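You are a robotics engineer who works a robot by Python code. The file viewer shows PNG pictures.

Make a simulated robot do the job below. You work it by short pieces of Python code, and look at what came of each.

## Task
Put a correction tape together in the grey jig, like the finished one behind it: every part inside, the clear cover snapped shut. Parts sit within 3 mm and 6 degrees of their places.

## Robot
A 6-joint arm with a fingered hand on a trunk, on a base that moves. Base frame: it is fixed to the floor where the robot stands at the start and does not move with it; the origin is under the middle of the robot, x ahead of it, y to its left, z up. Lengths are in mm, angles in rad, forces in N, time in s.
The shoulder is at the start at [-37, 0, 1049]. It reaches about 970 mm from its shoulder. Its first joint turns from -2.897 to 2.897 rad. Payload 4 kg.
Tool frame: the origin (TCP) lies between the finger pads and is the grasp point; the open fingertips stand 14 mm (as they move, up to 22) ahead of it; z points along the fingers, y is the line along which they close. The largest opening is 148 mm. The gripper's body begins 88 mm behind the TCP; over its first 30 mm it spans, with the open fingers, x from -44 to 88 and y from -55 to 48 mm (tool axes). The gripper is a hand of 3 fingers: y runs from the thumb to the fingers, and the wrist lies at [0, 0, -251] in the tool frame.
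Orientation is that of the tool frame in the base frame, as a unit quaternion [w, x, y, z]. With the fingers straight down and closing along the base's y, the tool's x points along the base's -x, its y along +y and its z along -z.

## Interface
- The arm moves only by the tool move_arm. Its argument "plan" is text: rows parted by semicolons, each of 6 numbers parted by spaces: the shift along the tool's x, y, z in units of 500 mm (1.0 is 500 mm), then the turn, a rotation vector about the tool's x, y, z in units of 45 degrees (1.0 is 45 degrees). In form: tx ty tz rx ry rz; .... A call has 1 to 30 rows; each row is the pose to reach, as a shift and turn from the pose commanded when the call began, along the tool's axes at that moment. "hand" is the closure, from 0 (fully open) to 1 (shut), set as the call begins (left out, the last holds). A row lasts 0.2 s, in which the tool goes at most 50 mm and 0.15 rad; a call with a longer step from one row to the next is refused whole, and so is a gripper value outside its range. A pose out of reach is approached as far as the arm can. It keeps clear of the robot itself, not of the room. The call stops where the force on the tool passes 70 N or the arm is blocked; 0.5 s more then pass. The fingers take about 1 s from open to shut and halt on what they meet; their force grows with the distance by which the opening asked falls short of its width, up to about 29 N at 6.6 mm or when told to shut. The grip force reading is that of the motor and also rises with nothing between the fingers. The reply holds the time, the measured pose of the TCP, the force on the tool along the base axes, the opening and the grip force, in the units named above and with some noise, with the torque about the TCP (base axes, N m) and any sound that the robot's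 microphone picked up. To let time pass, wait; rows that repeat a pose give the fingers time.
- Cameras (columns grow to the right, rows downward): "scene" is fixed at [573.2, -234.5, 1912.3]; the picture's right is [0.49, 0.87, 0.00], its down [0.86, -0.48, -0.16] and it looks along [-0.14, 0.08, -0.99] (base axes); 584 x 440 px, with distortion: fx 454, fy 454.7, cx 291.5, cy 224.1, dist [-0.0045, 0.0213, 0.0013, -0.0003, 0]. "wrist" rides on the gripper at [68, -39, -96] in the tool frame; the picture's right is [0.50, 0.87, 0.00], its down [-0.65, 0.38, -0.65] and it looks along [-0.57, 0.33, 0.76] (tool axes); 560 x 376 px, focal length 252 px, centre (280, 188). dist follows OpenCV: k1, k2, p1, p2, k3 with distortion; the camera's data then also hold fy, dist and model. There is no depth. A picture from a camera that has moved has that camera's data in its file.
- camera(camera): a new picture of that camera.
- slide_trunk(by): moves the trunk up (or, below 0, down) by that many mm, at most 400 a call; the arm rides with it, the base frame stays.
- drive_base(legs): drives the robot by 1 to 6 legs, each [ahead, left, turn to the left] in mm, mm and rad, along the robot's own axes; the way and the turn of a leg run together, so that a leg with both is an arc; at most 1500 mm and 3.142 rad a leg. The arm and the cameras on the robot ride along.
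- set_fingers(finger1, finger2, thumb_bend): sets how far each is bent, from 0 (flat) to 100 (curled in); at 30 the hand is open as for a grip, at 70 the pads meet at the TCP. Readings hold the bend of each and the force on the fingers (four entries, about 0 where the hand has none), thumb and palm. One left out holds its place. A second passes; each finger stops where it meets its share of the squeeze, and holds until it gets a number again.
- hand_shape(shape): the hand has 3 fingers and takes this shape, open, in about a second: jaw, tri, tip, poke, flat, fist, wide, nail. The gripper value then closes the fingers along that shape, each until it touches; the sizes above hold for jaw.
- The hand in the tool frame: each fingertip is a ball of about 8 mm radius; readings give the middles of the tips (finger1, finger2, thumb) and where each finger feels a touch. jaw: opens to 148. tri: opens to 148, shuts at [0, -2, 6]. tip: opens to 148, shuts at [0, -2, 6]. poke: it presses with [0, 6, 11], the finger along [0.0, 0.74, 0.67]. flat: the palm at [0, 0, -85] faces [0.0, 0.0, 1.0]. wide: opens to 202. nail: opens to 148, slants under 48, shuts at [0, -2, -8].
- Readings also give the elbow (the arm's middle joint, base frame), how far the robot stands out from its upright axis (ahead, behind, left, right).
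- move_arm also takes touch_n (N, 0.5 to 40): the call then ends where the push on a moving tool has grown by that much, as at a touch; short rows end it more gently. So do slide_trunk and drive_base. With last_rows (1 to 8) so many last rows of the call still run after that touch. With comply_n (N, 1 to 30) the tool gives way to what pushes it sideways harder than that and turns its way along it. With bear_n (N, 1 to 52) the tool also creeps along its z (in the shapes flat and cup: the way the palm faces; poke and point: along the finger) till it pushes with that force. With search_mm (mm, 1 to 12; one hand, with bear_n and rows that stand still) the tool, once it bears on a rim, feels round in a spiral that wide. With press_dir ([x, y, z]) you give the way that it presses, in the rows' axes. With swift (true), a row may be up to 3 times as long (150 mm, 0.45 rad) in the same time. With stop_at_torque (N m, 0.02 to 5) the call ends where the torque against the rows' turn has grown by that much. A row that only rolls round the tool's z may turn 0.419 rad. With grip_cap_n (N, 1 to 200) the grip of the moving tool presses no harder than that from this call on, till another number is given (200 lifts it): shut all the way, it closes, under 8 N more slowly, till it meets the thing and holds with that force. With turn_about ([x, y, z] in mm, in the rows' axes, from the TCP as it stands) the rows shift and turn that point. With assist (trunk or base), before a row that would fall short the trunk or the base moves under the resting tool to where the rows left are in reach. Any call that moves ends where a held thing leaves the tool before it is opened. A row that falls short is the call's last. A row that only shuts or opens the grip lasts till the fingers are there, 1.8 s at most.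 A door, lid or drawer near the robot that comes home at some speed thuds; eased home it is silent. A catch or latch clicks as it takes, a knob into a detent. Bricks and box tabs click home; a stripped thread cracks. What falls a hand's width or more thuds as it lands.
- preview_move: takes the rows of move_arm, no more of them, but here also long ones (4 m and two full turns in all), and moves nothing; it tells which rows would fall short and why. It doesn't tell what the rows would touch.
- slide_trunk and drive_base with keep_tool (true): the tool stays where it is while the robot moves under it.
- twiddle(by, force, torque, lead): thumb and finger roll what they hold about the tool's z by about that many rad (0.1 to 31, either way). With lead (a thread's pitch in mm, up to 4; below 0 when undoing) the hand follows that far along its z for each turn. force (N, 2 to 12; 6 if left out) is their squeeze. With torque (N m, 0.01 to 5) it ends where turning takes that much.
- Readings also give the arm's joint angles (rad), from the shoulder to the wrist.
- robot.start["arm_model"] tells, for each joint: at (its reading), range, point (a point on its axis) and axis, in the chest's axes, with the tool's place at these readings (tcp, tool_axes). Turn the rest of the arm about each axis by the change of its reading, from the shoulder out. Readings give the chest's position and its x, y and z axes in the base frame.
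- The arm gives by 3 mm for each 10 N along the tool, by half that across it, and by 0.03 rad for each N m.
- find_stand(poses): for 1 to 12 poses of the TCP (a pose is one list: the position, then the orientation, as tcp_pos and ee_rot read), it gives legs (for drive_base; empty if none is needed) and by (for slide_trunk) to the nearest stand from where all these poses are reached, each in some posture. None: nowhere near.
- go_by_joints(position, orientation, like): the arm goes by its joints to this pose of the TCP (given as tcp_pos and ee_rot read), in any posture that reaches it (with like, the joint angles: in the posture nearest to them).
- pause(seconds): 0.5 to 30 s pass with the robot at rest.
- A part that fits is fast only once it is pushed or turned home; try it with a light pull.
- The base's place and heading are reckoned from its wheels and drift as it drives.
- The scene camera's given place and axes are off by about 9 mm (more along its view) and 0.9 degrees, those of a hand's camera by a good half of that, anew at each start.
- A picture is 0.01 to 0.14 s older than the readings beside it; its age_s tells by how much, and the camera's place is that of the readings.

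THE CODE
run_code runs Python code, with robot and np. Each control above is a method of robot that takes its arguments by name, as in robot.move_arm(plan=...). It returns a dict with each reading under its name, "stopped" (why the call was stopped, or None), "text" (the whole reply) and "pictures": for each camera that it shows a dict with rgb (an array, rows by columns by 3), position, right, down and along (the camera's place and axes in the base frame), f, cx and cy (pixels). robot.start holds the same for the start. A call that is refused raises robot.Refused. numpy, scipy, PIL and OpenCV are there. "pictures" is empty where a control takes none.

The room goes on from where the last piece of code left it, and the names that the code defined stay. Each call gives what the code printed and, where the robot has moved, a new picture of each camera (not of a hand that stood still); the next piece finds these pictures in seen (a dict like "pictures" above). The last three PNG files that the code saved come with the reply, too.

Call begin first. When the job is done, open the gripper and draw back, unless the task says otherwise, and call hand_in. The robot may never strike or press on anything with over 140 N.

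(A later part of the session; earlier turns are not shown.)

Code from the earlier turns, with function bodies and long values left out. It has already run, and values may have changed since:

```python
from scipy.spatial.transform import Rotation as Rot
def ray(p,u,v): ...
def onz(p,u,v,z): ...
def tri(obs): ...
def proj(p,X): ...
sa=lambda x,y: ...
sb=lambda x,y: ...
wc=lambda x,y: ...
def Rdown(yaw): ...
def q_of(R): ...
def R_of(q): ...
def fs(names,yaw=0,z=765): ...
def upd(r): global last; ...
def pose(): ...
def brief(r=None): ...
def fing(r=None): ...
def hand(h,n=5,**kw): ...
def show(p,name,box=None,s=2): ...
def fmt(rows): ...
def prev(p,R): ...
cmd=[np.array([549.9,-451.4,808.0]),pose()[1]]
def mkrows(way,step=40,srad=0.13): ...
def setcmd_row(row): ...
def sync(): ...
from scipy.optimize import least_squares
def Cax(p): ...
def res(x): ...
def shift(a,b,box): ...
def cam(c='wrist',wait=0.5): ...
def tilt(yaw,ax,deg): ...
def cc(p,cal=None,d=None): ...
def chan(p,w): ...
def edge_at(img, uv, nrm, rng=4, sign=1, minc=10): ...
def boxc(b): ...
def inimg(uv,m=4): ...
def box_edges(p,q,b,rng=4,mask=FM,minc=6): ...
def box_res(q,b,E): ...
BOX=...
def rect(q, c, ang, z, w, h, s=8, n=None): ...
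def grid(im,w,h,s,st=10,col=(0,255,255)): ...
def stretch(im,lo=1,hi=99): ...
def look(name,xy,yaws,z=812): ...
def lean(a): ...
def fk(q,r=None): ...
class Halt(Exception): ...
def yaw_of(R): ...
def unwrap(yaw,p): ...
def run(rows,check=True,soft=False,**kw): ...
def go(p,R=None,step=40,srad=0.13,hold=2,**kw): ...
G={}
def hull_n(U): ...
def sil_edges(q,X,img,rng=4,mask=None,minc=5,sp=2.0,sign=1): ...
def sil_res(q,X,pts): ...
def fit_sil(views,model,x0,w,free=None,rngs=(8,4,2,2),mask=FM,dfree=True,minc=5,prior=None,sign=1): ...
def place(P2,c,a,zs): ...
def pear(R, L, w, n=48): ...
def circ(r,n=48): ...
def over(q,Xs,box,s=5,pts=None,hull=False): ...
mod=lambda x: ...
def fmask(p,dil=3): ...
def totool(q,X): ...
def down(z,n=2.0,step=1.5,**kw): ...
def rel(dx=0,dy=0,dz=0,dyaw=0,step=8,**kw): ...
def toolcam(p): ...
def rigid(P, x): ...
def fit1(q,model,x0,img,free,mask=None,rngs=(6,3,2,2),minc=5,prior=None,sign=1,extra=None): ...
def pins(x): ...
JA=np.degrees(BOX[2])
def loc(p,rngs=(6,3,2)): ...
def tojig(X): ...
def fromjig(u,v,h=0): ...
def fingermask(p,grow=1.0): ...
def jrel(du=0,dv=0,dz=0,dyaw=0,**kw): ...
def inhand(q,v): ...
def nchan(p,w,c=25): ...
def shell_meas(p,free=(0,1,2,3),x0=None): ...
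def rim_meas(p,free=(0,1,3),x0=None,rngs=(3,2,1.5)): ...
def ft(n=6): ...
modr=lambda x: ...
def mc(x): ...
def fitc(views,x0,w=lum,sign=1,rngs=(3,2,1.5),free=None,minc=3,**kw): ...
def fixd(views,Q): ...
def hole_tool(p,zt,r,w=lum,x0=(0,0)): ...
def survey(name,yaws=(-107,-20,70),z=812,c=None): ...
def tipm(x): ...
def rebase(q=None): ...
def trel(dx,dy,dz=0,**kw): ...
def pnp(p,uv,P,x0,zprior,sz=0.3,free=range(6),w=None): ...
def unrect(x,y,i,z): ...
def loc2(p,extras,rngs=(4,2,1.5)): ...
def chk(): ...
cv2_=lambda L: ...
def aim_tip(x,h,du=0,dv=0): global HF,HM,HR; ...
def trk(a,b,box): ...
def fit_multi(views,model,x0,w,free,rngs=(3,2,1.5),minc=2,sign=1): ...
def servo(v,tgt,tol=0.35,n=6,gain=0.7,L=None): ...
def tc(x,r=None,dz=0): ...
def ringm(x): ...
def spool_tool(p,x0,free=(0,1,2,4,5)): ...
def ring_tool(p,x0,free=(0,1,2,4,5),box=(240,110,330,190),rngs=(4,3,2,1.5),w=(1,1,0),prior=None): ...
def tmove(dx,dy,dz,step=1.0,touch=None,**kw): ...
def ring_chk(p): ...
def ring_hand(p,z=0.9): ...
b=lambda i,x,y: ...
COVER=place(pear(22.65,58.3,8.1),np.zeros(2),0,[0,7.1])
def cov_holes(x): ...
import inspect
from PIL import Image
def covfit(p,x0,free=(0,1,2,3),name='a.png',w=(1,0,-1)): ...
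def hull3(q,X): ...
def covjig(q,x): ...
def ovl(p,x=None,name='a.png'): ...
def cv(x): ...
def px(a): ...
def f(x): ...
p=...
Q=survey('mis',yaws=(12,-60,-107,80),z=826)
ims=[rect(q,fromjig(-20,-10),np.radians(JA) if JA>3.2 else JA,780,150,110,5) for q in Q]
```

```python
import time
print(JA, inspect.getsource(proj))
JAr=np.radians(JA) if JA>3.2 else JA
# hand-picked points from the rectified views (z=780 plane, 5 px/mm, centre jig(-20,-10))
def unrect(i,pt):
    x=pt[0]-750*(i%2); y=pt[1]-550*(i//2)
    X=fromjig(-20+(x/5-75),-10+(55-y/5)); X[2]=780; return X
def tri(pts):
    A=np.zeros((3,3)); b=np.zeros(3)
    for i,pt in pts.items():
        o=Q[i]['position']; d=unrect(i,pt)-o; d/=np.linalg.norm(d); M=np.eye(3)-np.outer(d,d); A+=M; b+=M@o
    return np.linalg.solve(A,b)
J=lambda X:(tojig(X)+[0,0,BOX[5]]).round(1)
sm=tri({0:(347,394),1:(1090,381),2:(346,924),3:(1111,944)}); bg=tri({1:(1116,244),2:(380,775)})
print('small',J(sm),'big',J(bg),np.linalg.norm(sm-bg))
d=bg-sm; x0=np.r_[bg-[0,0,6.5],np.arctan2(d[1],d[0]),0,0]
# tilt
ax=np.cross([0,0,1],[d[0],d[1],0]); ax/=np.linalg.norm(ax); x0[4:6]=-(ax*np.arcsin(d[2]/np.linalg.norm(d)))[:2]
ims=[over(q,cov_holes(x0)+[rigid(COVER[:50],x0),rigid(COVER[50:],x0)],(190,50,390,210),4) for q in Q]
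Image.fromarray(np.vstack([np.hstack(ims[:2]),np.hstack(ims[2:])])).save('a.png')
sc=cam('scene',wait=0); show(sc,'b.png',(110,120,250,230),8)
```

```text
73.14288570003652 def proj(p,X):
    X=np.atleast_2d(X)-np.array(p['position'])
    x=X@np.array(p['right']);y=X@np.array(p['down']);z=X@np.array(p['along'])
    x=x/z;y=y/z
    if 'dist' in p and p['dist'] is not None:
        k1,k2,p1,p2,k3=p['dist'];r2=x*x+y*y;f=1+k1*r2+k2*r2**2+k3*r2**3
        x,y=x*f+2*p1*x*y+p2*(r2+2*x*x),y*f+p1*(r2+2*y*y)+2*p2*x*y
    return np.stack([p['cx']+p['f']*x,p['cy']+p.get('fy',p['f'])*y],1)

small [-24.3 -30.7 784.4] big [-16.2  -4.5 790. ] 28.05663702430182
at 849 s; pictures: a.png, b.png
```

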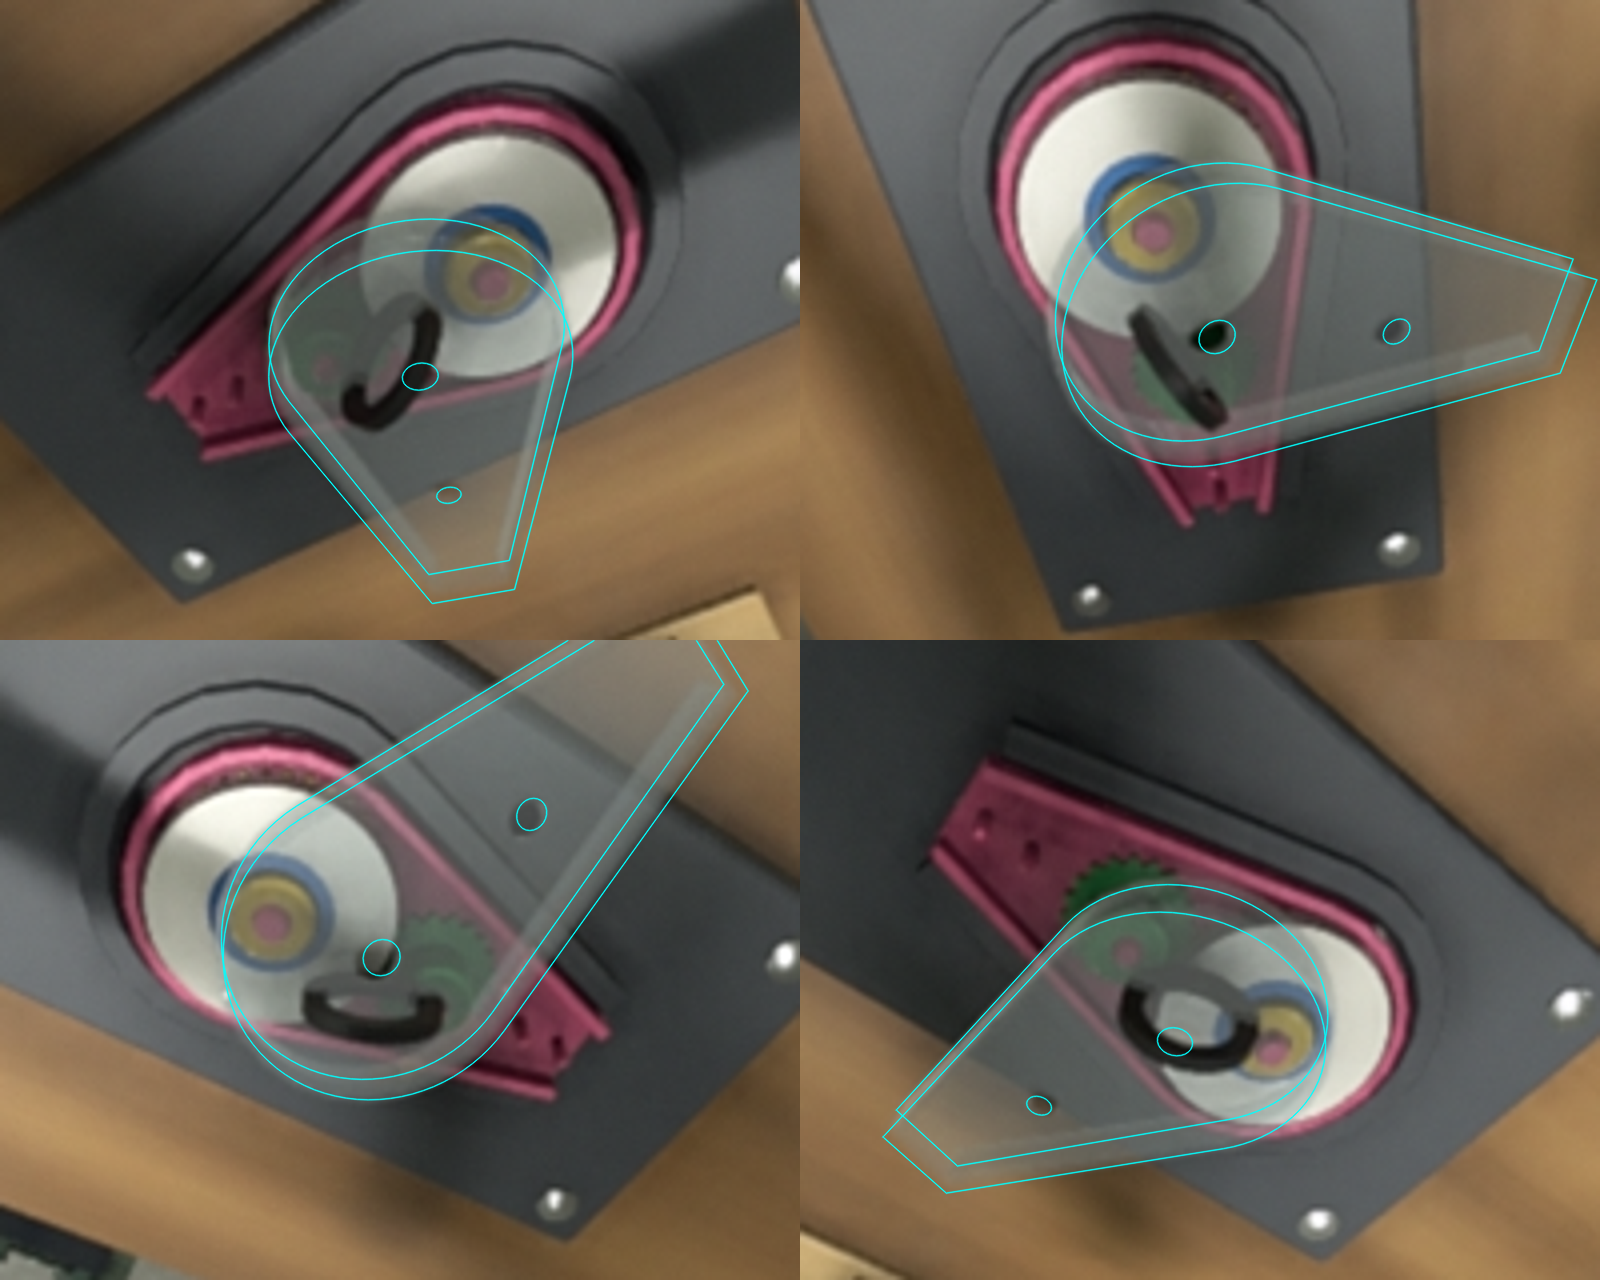

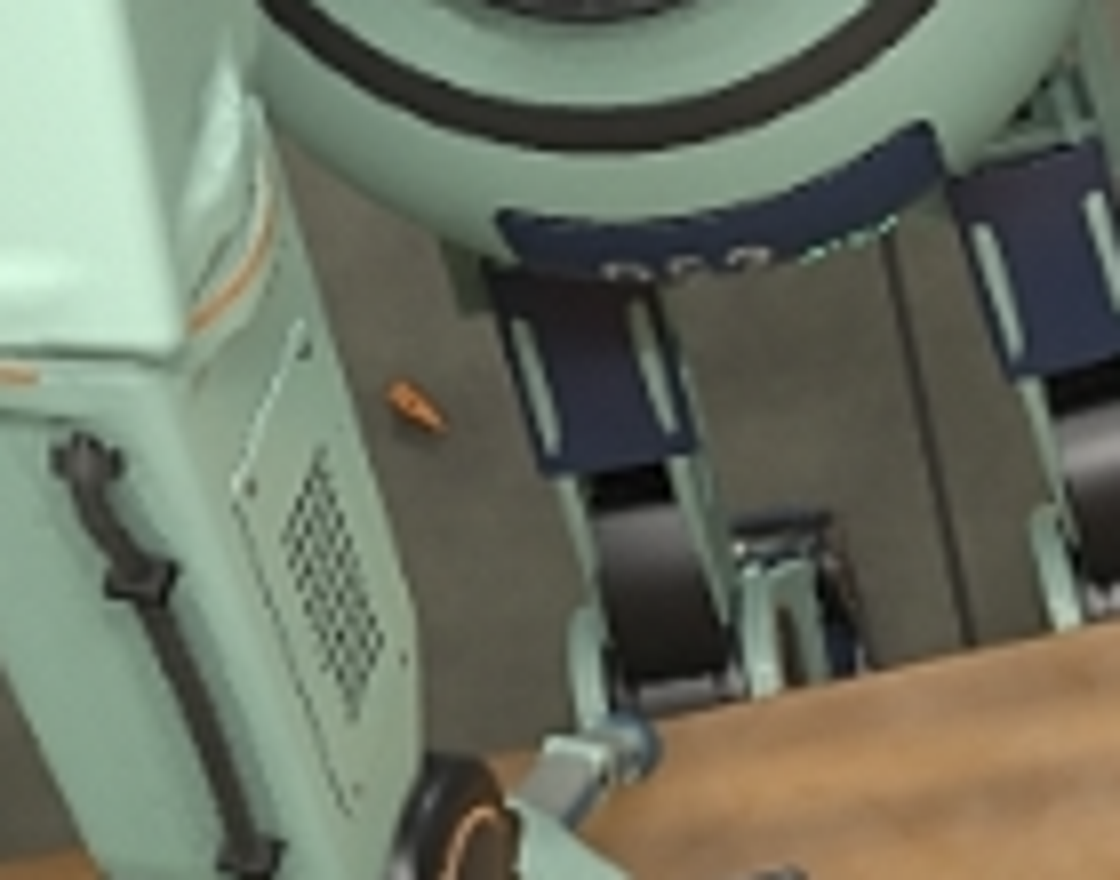

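```python
def p4(i,pt): return np.array([(pt[0]-800*(i%2))/4+190-0.5,(pt[1]-640*(i//2))/4+50-0.5])
sil={0:[(425,219),(283,290),(268,345),(563,310),(440,603),(515,590),(350,500),(545,470)],
     1:[(1048,325),(1068,400),(1130,455),(1200,463),(1400,413),(1560,370),(1592,280),(1400,207)],
     2:[(228,990),(300,1085),(380,1100),(480,1050),(620,865),(748,690),(500,690)],
     3:[(1160,882),(1070,925),(990,1015),(885,1135),(945,1195),(1100,1170),(1250,1140)]}
def f(x):
    X=rigid(COVER,x); h=rigid(np.array([[-28,0,6.5],[0,0,6.5]]),x)
    return np.concatenate([sil_res(Q[i],X,np.array([p4(i,a) for a in v])) for i,v in sil.items()]+[(h[0]-sm)*4,(h[1]-bg)*4])
s=least_squares(f,x0,x_scale='jac',loss='soft_l1'); xcv=s.x; print(s.cost,np.degrees(xcv[3:]))
KP=np.array([[0,0,0],[-28,0,0],[-58.3,0,0],[22.6,0,0],[0,22.6,0],[0,-22.6,0]])
print([J(v).tolist() for v in rigid(KP,xcv)])
# ring centre line points
rp={0:[(428,320),(422,355),(400,395),(372,420),(352,412),(353,392),(375,340),(405,305)],
    1:[(1141,315),(1160,360),(1190,400),(1213,418)],
    2:[(313,1000),(325,1020),(375,1033),(425,1024),(435,1005),(400,985),(345,982)],
    3:[(1130,1010),(1140,1038),(1195,1062),(1240,1050),(1250,1028),(1225,990),(1175,972),(1138,985)]}
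def ringm(x,r=8.6,n=90): return np.c_[circ(r,n),np.zeros(n)]@Rot.from_rotvec([x[3],x[4],0]).as_matrix().T+x[:3]
def f(x):
    out=[]
    for i,v in rp.items():
        U=proj(Q[i],ringm(x,x[5],360))
        out+=[np.min(np.linalg.norm(U-p4(i,a),axis=1)) for a in v]
    return np.array(out)
best=None
for a in np.radians(np.arange(0,360,45)):
    c=fromjig(-21,0); s=least_squares(f,[c[0],c[1],790,1.0*np.cos(a),1.0*np.sin(a),8.6],diff_step=1e-4,x_scale=[1,1,1,.1,.1,1],method='trf') if False else None
    from scipy.optimize import minimize
    s=minimize(lambda y:np.sum(f(np.r_[c[:2]+y[:2],790+y[2],y[3:5]/10,y[5]])**2),[0,0,0,10*np.cos(a),10*np.sin(a),8.6],method='Powell')
    if best is None or s.fun<best.fun: best=s
y=best.x; xrg=np.r_[c[:2]+y[:2],790+y[2],y[3:5]/10,y[5]]
RM=ringm(xrg,xrg[5]); print(best.fun,J(xrg[:3]),np.degrees(np.linalg.norm(xrg[3:5])),xrg[5],'top',J(RM[RM[:,2].argmax()]),'bot',J(RM[RM[:,2].argmin()]))
Rc=(Rot.from_rotvec([xcv[4],xcv[5],0])*Rot.from_rotvec([0,0,xcv[3]])).as_matrix()
RL=(RM-xcv[:3])@Rc; print('in cover: centre',RL.mean(0),'top',RL[RL[:,2].argmax()],'bot',RL[RL[:,2].argmin()])
ims=[over(q,cov_holes(xcv)+[rigid(COVER[:50],xcv),rigid(COVER[50:],xcv),RM],(190,50,390,210),4) for q in Q]
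Image.fromarray(np.vstack([np.hstack(ims[:2]),np.hstack(ims[2:])])).save('a.png')
```

```text
8.194275520991624 [145.88   6.88   8.14]
[[-15.8, -3.7, 783.5], [-23.9, -30.0, 778.4], [-32.7, -58.4, 772.8], [-9.2, 17.6, 787.7], [-37.3, 3.1, 783.1], [5.8, -10.4, 784.0]]
5.422078778331684 [-18.7   0.3 792.7] 82.17552463234595 9.290613787754712 top [-18.3  -0.9 801.9] bot [-19.1   1.5 783.5]
in cover: centre [4.55 3.84 8.57] top [ 4.34  3.86 17.86] bot [ 4.75  3.81 -0.72]
at 849 s; pictures: a.png
```

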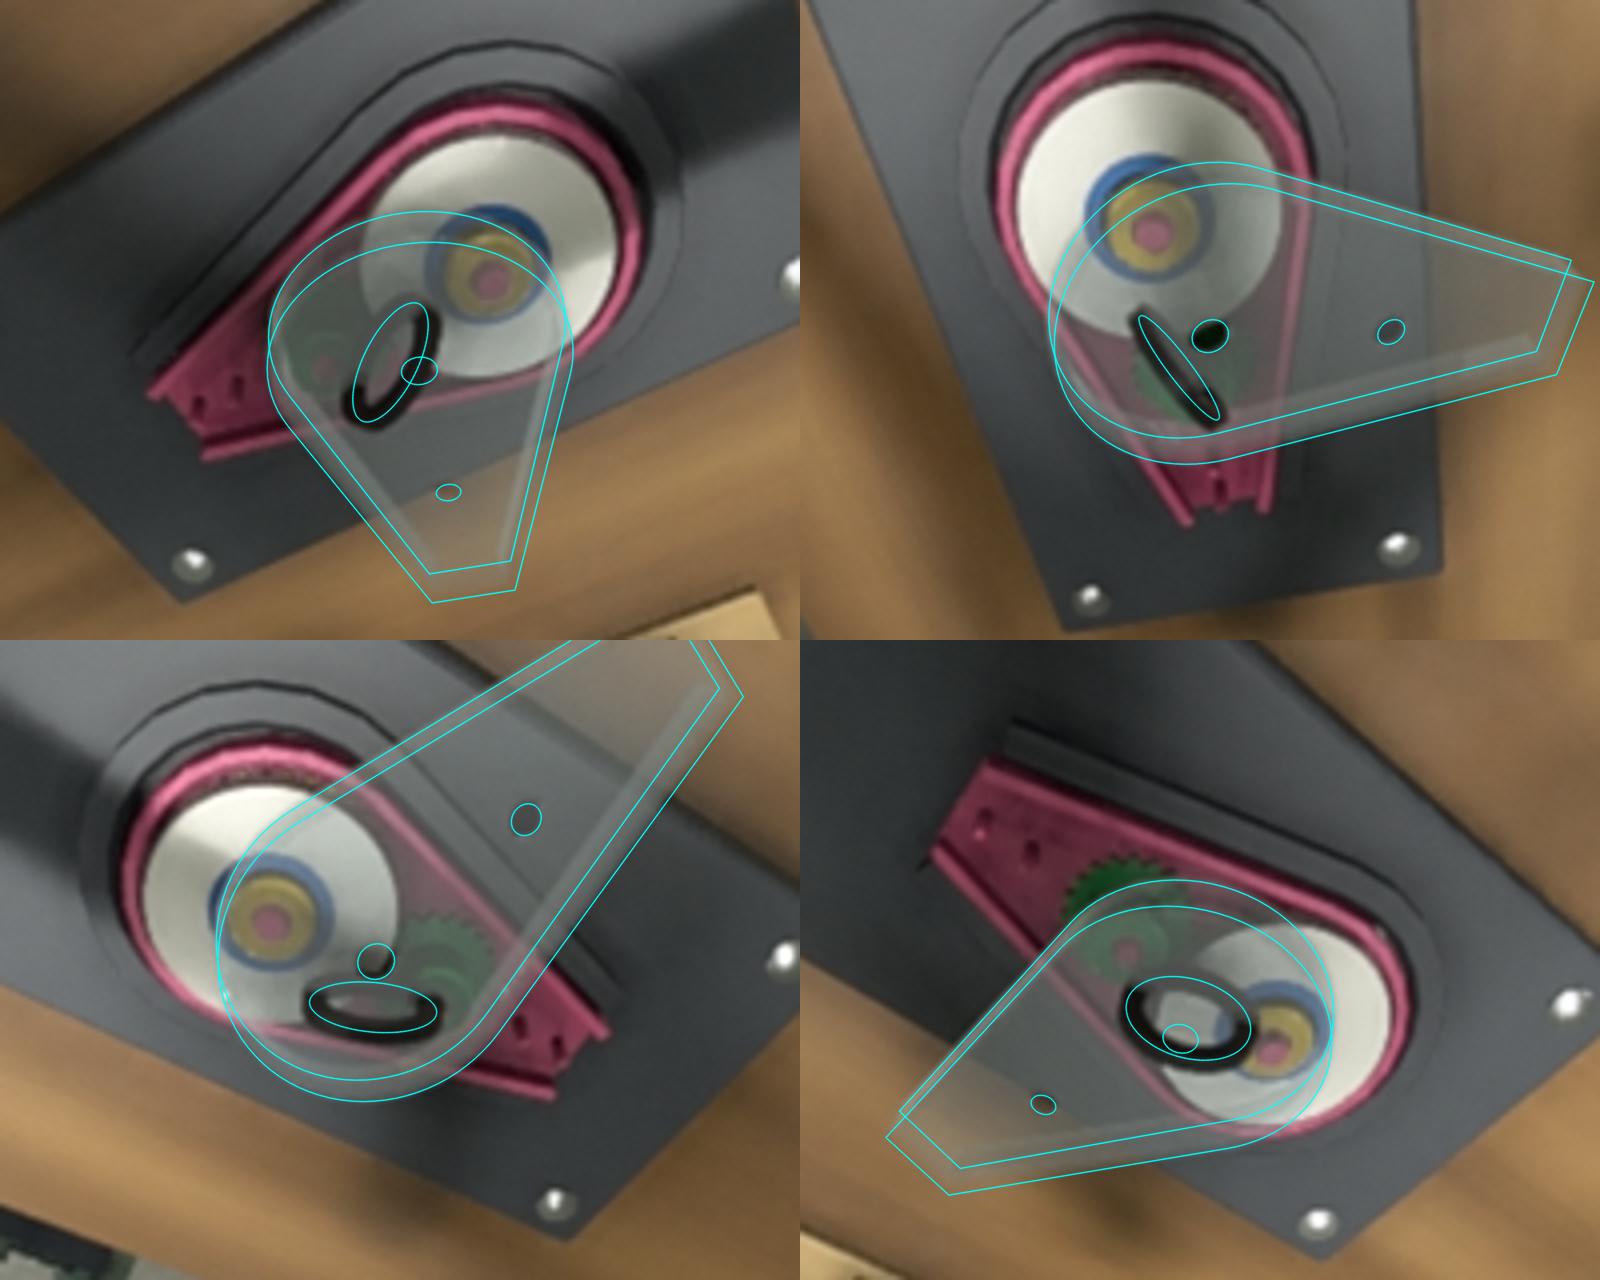

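```python
G['st']=[]
cst=fromjig(-20,-120)
for y in (12,80,-60):
    go([cst[0],cst[1],830],y); p=cam(); 
    try: loc(p)
    except Exception as e: print('noloc',e)
    G['st'].append(p)
QS=[cc(p) for p in G['st']]
Image.fromarray(np.vstack([np.array(Image.fromarray(q['rgb'][20:270,100:460]).resize((1080,750),Image.BICUBIC)) for q in QS])).save('a.png')
```

```text
loc d [ 0.67 -0.15 -0.01] [-0.   -0.01 -0.01] n [20, 24] med 0.05 sd [0.24 0.4  0.61]
  loc d [0.65 0.57 0.39] [ 0.01 -0.   -0.01] n [26, 23] med 0.07 sd [0.18 0.8  1.01]
  loc d [-0.6   1.18  0.29] [-0.38 -0.01  0.06] n [52, 22, 9, 37] med 0.05 sd [0.14 0.31 0.21]
at 860 s; pictures: scene, wrist
```

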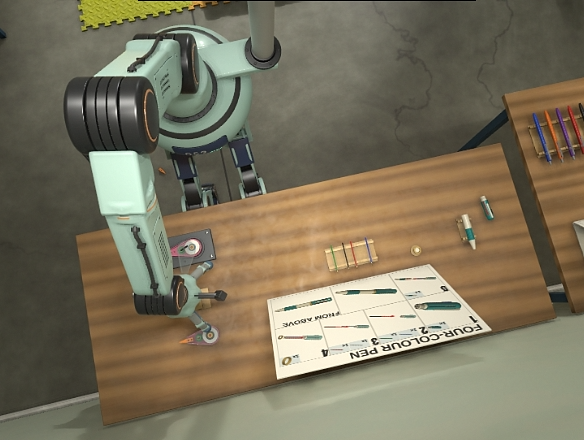

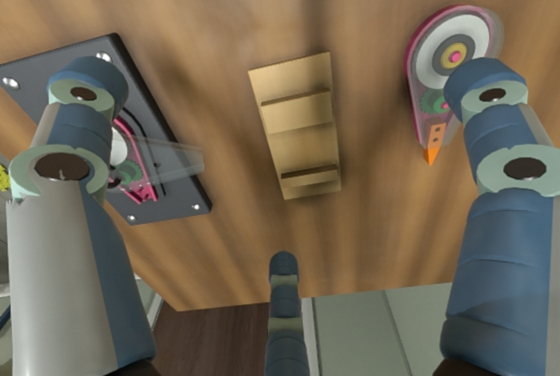

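```python
ims=[grid(rect(q,cst,JAr,770,140,80,8),140,80,8) for q in QS]
Image.fromarray(np.vstack(ims)).save('st.png')
```

```text
at 860 s; pictures: st.png
```

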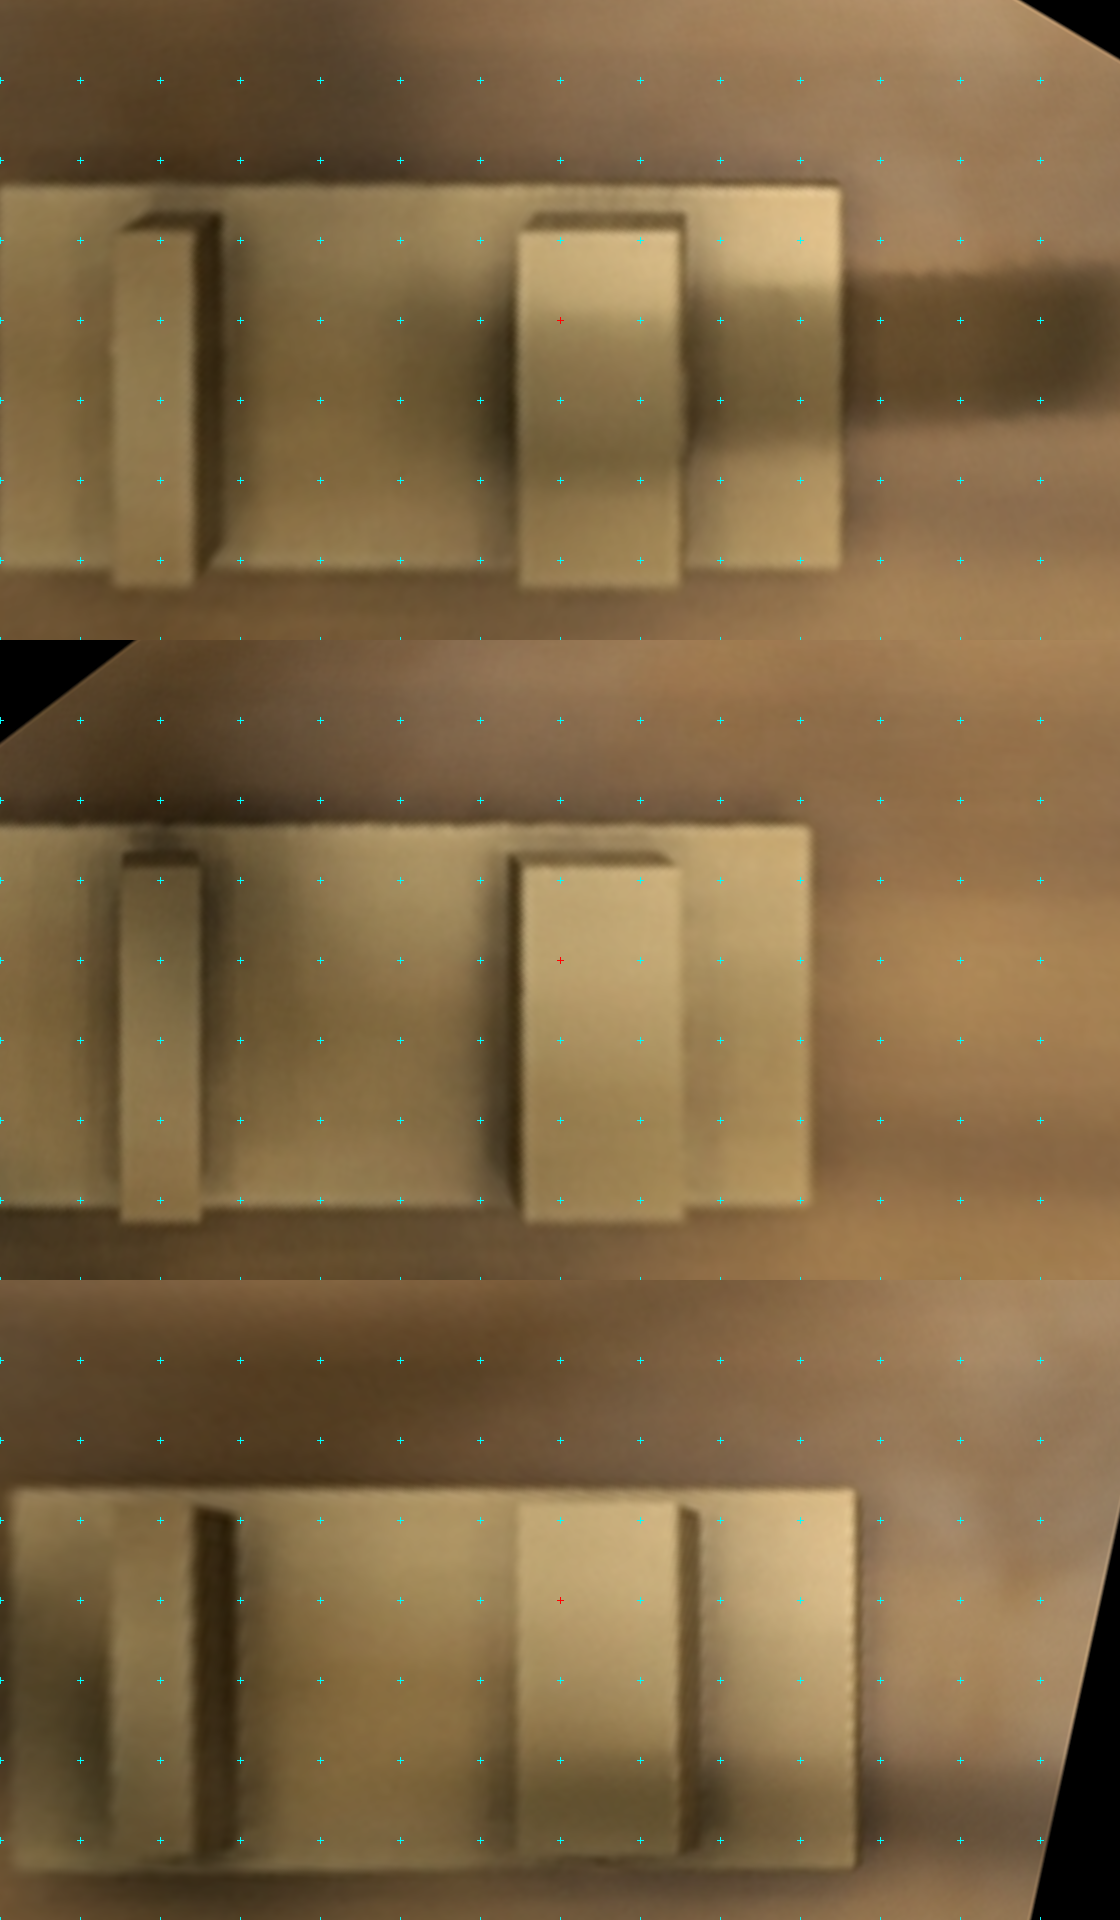

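```python
nr=Rot.from_rotvec([xrg[3],xrg[4],0]).as_matrix()[:,2]
nc=Rc[:,2]; zt=-nc; yt=nr-(nr@nc)*nc; yt/=np.linalg.norm(yt)
if yt[0]<0: yt=-yt
Rg=np.c_[np.cross(yt,zt),yt,zt]; print('yaw',np.degrees(np.arctan2(yt[1],yt[0])),'ring normal in cover',yt@Rc, 'z',zt)
cl=RL.mean(0); Pg=xcv[:3]+Rc@np.array([cl[0],cl[1],7.1+14.3+0.8])+2.9*yt; print('grip TCP',Pg,J(Pg))
go([Pg[0],Pg[1],840],np.degrees(np.arctan2(yt[1],yt[0])))
upd(robot.hand_shape(shape='tip')); hand(0.78,8,grip_cap_n=2.5); fing()
go(Pg+nc*22,Rg,step=8,srad=0.05); p=cam(); q=loc(p); brief(); print(q['T']-cmd[0])
def ovc(q,x,xr_,name='a.png',box=(170,70,390,240)):
    Image.fromarray(np.vstack([over(q,cov_holes(x)+[rigid(COVER[:50],x),rigid(COVER[50:],x),ringm(xr_,9.2)],box,5),over(q,[],box,5)])).save(name)
ovc(q,xcv,xrg)
```

```text
yaw 8.92081355959293 ring normal in cover [-0.74 -0.68 -0.  ] z [-0.14  0.12 -0.98]
grip TCP [ 334.67 -403.48  805.74] [-18.5  -4.6 805.7]
tip w 31.9 bend [61.0, 61.0, 61.0] tips [[20.5, 11.0, 5.5], [-21.1, 11.5, 6.3], [0.4, -24.5, 5.8]] ff [0.1, 0.1, 0.0, 0.0, 0.0, 0.0] []
  loc d [ 0.1   0.08 -0.97] [-0.    0.01  0.04] n [67, 39, 25, 10] med 0.04 sd [0.14 0.15 0.12]
t 869.0 pos [338.8, -406.3, 828.4] yaw 9.0 z [-0.137, 0.118, -0.983] F [0.5, -1.7, -0.4] w 31.9 gf 0.0 stop None snd []
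[ 0.15 -0.08  0.45]
at 869 s; pictures: scene, wrist, a.png
```

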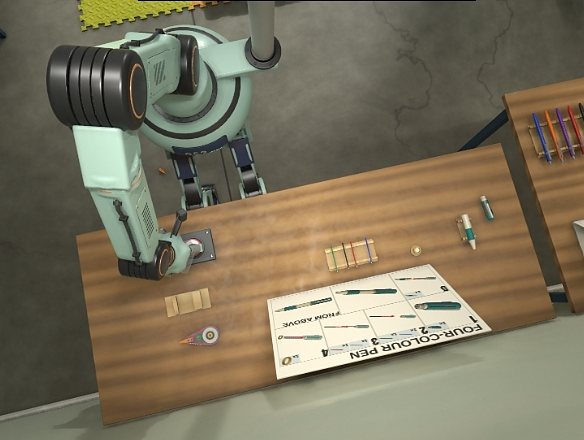

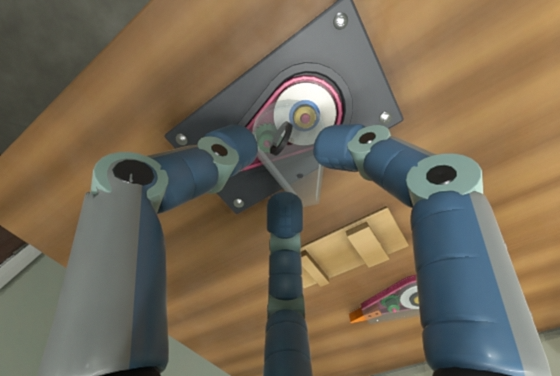

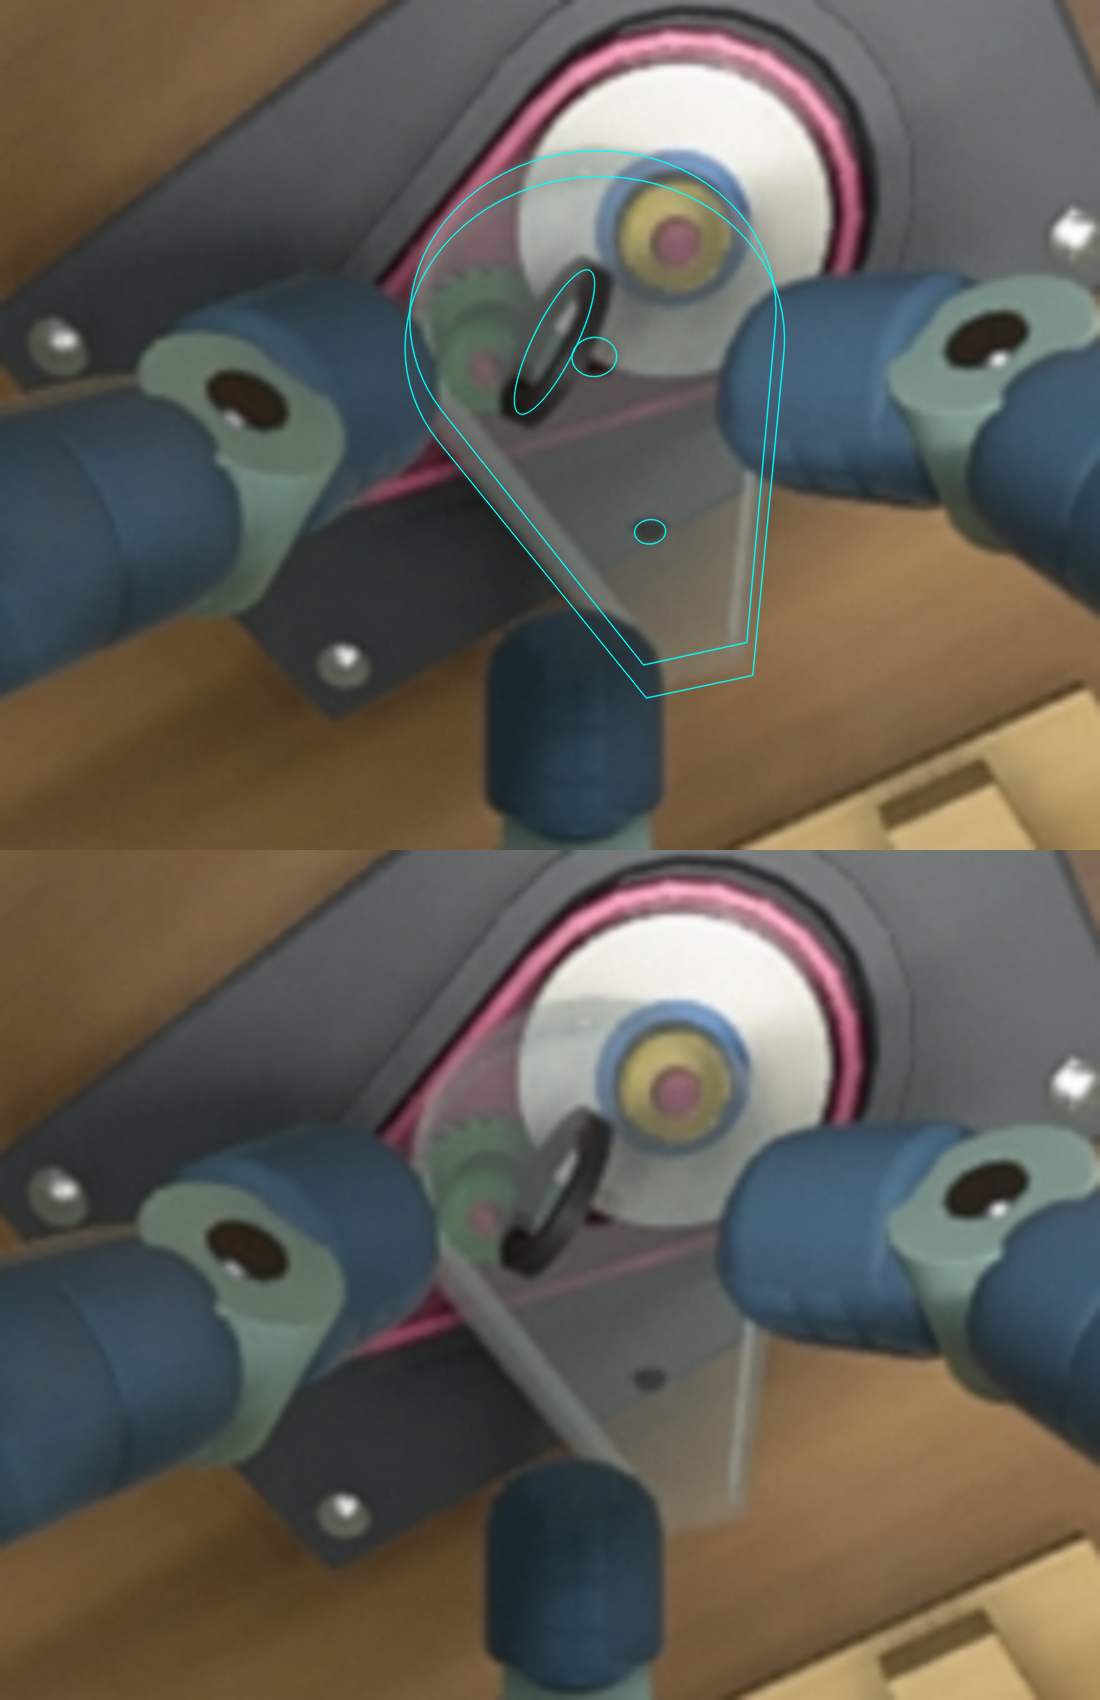

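```python
hand(0.865,8); fing()
go(Pg+nc*7,Rg,step=3); p=cam(); q=loc(p); e=Pg+nc*7-q['T']; print('err',e@Rg)
r=tmove(*(e@Rg+[0,0,6.5]),step=0.7,touch=2.0)
p=cam(); q=loc(p); print('err',(Pg-q['T'])@Rg); brief(); fing(); ovc(q,xcv,xrg)
```

```text
tip w 19.5 bend [65.0, 65.0, 65.0] tips [[14.8, 8.8, 5.9], [-15.8, 9.4, 6.1], [0.0, -17.4, 6.2]] ff [0.0, 0.0, 0.1, 0.1, 0.0, 0.1] []
  loc d [0.2  0.24 0.38] [-0.    0.01  0.04] n [44, 22, 12, 71] med 0.05 sd [0.13 0.14 0.11]
err [-0.55 -0.08  0.65]
stop: stopped in row 11: the force on the tool changed by as much 
  loc d [0.54 0.43 0.25] [-0.    0.01  0.08] n [46, 18, 13, 71] med 0.05 sd [0.13 0.14 0.1 ]
err [ 1.15 -0.33  0.79]
t 876.7 pos [334.9, -405.6, 805.2] yaw 9.0 z [-0.137, 0.118, -0.983] F [-0.5, -0.8, 0.6] w 19.6 gf 0.0 stop None snd []
tip w 19.6 bend [65.0, 65.0, 65.0] tips [[14.8, 8.8, 5.9], [-15.3, 8.4, 5.1], [0.0, -17.4, 6.2]] ff [0.3, 0.3, 0.0, 0.1, 0.0, 0.0] [('touch', [None, [-11.1, 12.8, 15.4], None])]
at 877 s; pictures: scene, wrist, a.png
```

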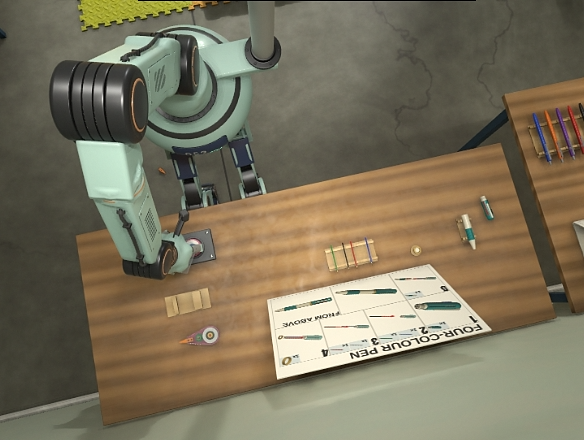

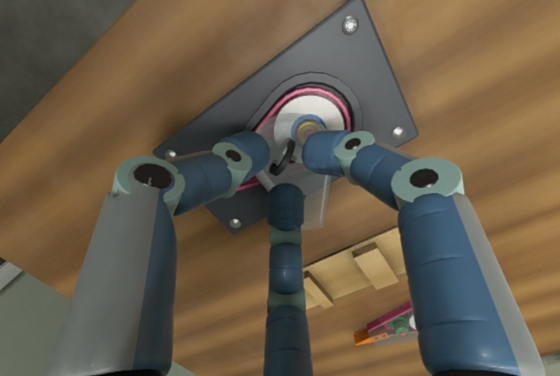

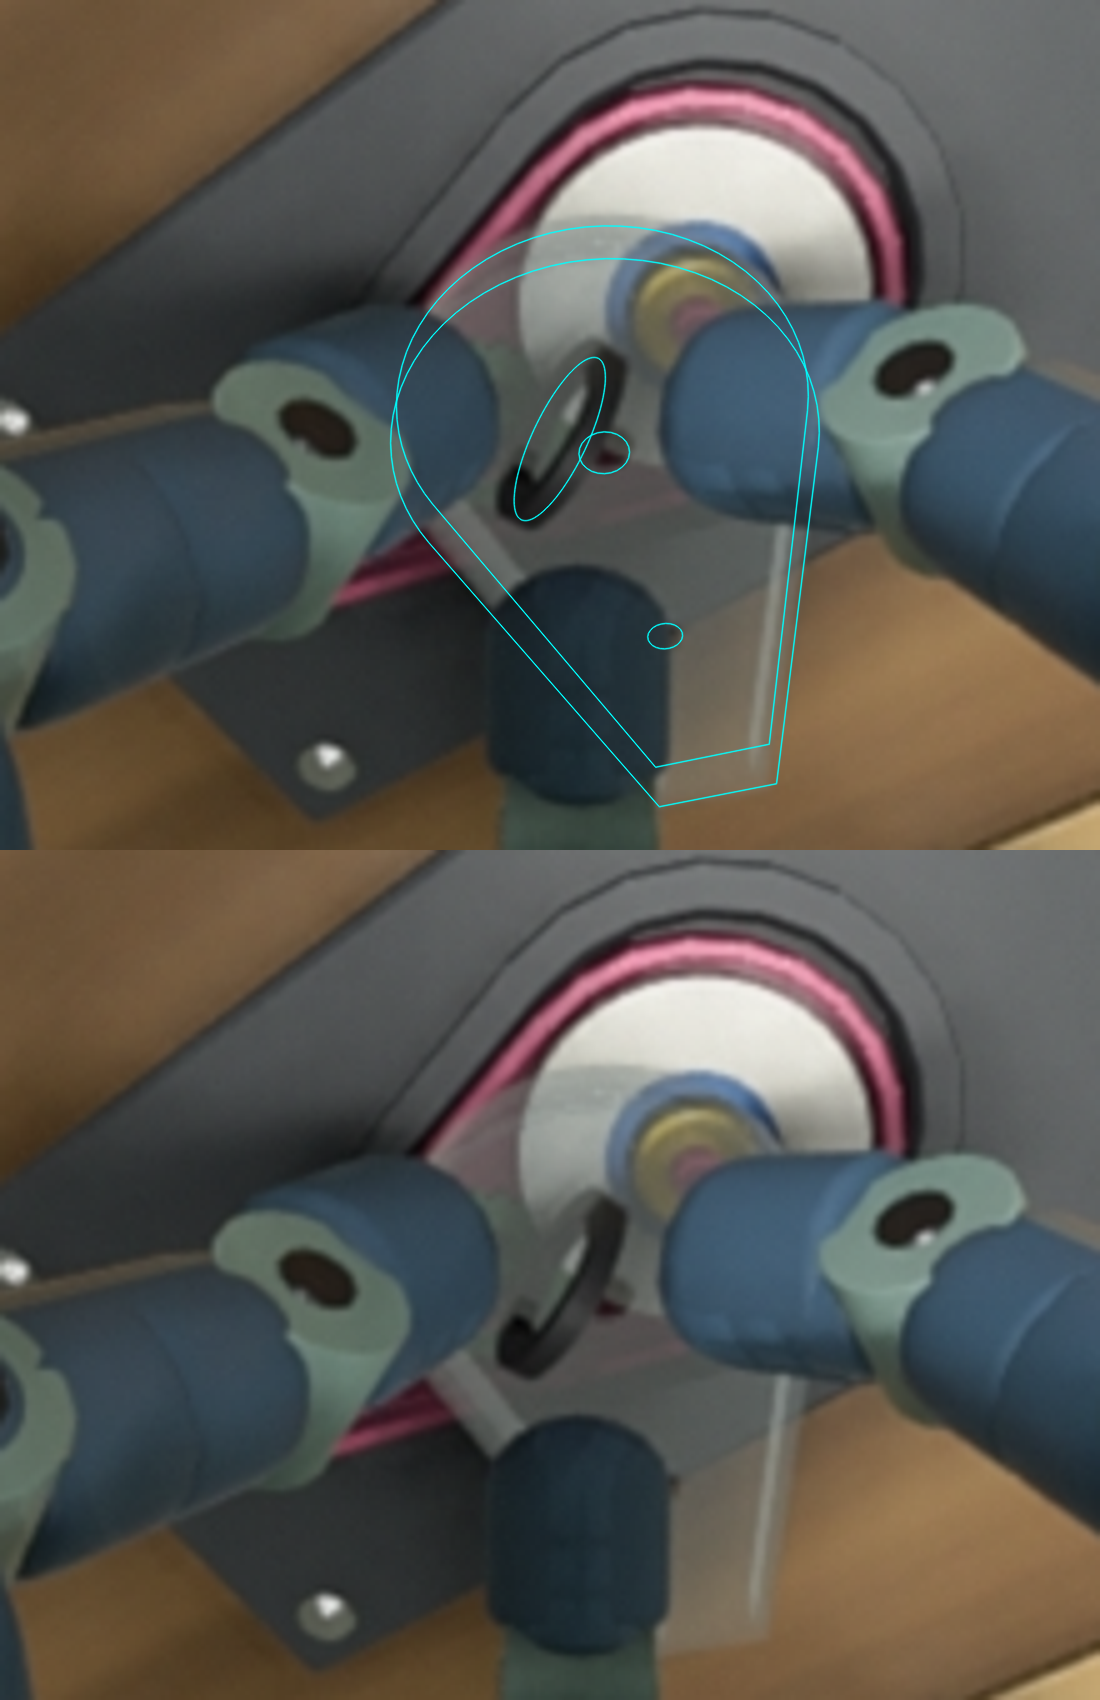

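```python
r=hand(1.0,8,grip_cap_n=2.5); brief(); fing()
p=cam(); q=loc(p); brief(); fing(); ovc(q,xcv,xrg)
```

```text
t 878.8 pos [334.9, -405.6, 805.0] yaw 9.0 z [-0.137, 0.118, -0.983] F [0.0, 0.5, -0.3] w 1.9 gf 2.6 stop None snd []
tip w 1.9 bend [70.0, 70.0, 70.0] tips [[5.9, 3.7, 5.2], [-5.9, 3.6, 4.7], [0.3, -7.7, 6.2]] ff [2.1, 2.0, 0.0, 0.0, 2.6, 0.0] [('touch', [[4.2, 1.1, 4.5], [-3.3, 0.7, 6.1], [-0.9, -3.8, 5.8]])]
  loc d [0.56 0.44 0.22] [-0.01  0.02  0.08] n [45, 20, 10, 76] med 0.05 sd [0.17 0.14 0.12]
t 879.3 pos [334.9, -405.6, 805.0] yaw 9.0 z [-0.137, 0.118, -0.983] F [-0.2, 0.6, -0.8] w 1.9 gf 2.7 stop None snd []
tip w 1.9 bend [70.0, 70.0, 70.0] tips [[5.9, 3.7, 5.2], [-5.9, 3.6, 4.7], [0.3, -7.7, 6.2]] ff [2.1, 1.9, 0.0, 0.1, 2.6, 0.1] [('touch', [[3.3, 0.8, 4.7], [-2.7, 0.7, 6.3], [-0.2, -4.0, 5.3]])]
at 879 s; pictures: scene, wrist, a.png
```

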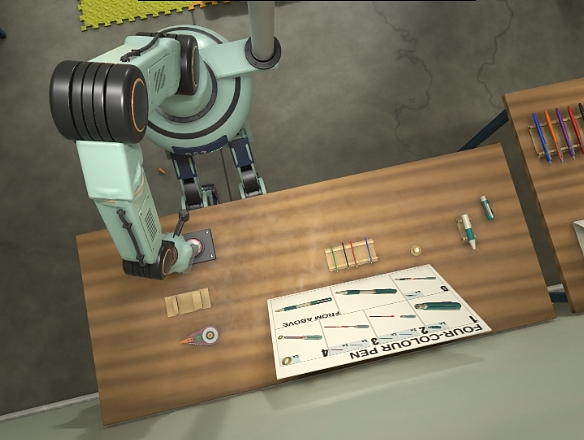

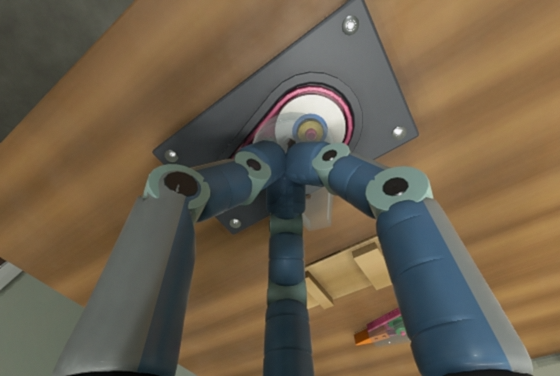

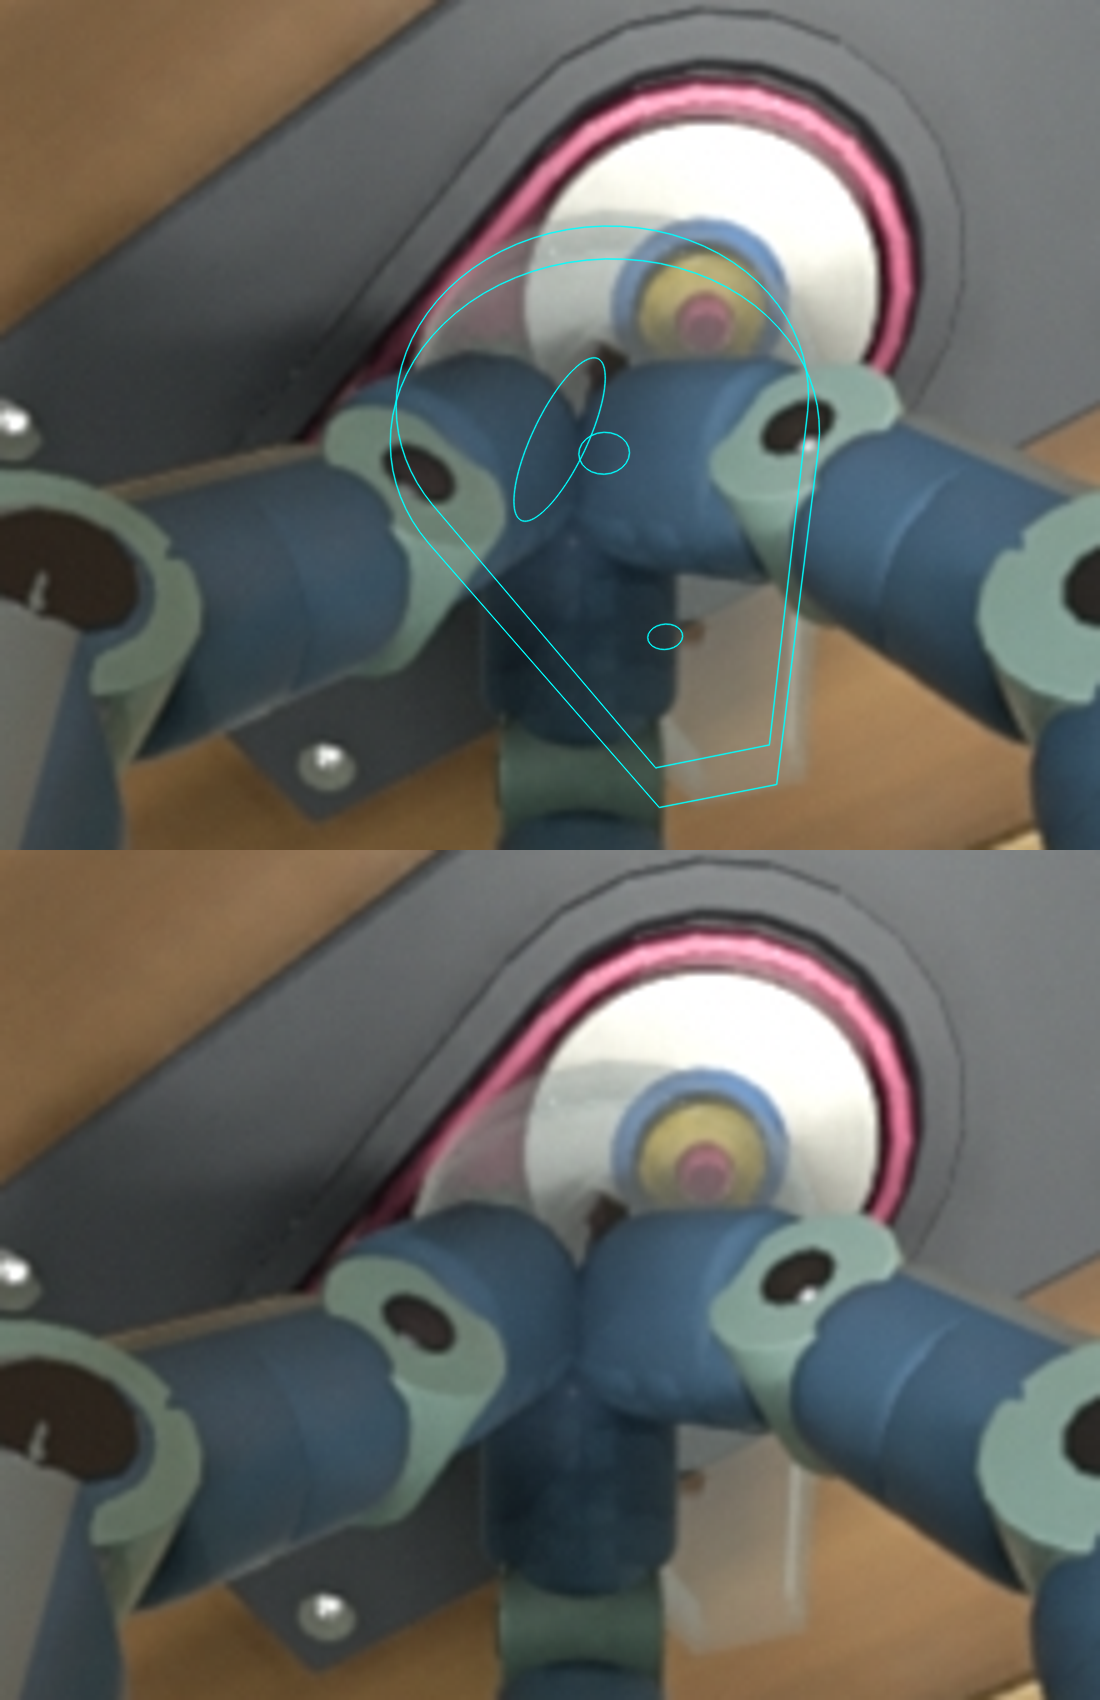

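```python
try: rel(dz=10,step=0.7)
except Halt as e: print('HALT',e)
p=cam(); q=loc(p); brief(); fing(); show(p,'a.png',(170,70,390,260),5)
```

```text
loc d [-0.17  0.95 -0.16] [-0.01  0.03  0.04] n [43, 18, 7, 73] med 0.05 sd [0.2  0.14 0.13]
t 883.3 pos [336.0, -404.9, 816.7] yaw 9.0 z [-0.137, 0.118, -0.983] F [0.3, -0.2, 0.1] w 0.6 gf 2.9 stop None snd []
tip w 0.6 bend [70.0, 70.0, 70.0] tips [[6.4, 4.1, 6.2], [-7.6, 5.3, 5.8], [0.3, -7.7, 6.2]] ff [2.1, 0.0, 0.0, 0.0, 2.6, 0.0] [('touch', [[2.8, 1.6, 6.6], None, [-0.1, -3.2, 5.7]])]
at 883 s; pictures: scene, wrist, a.png
```

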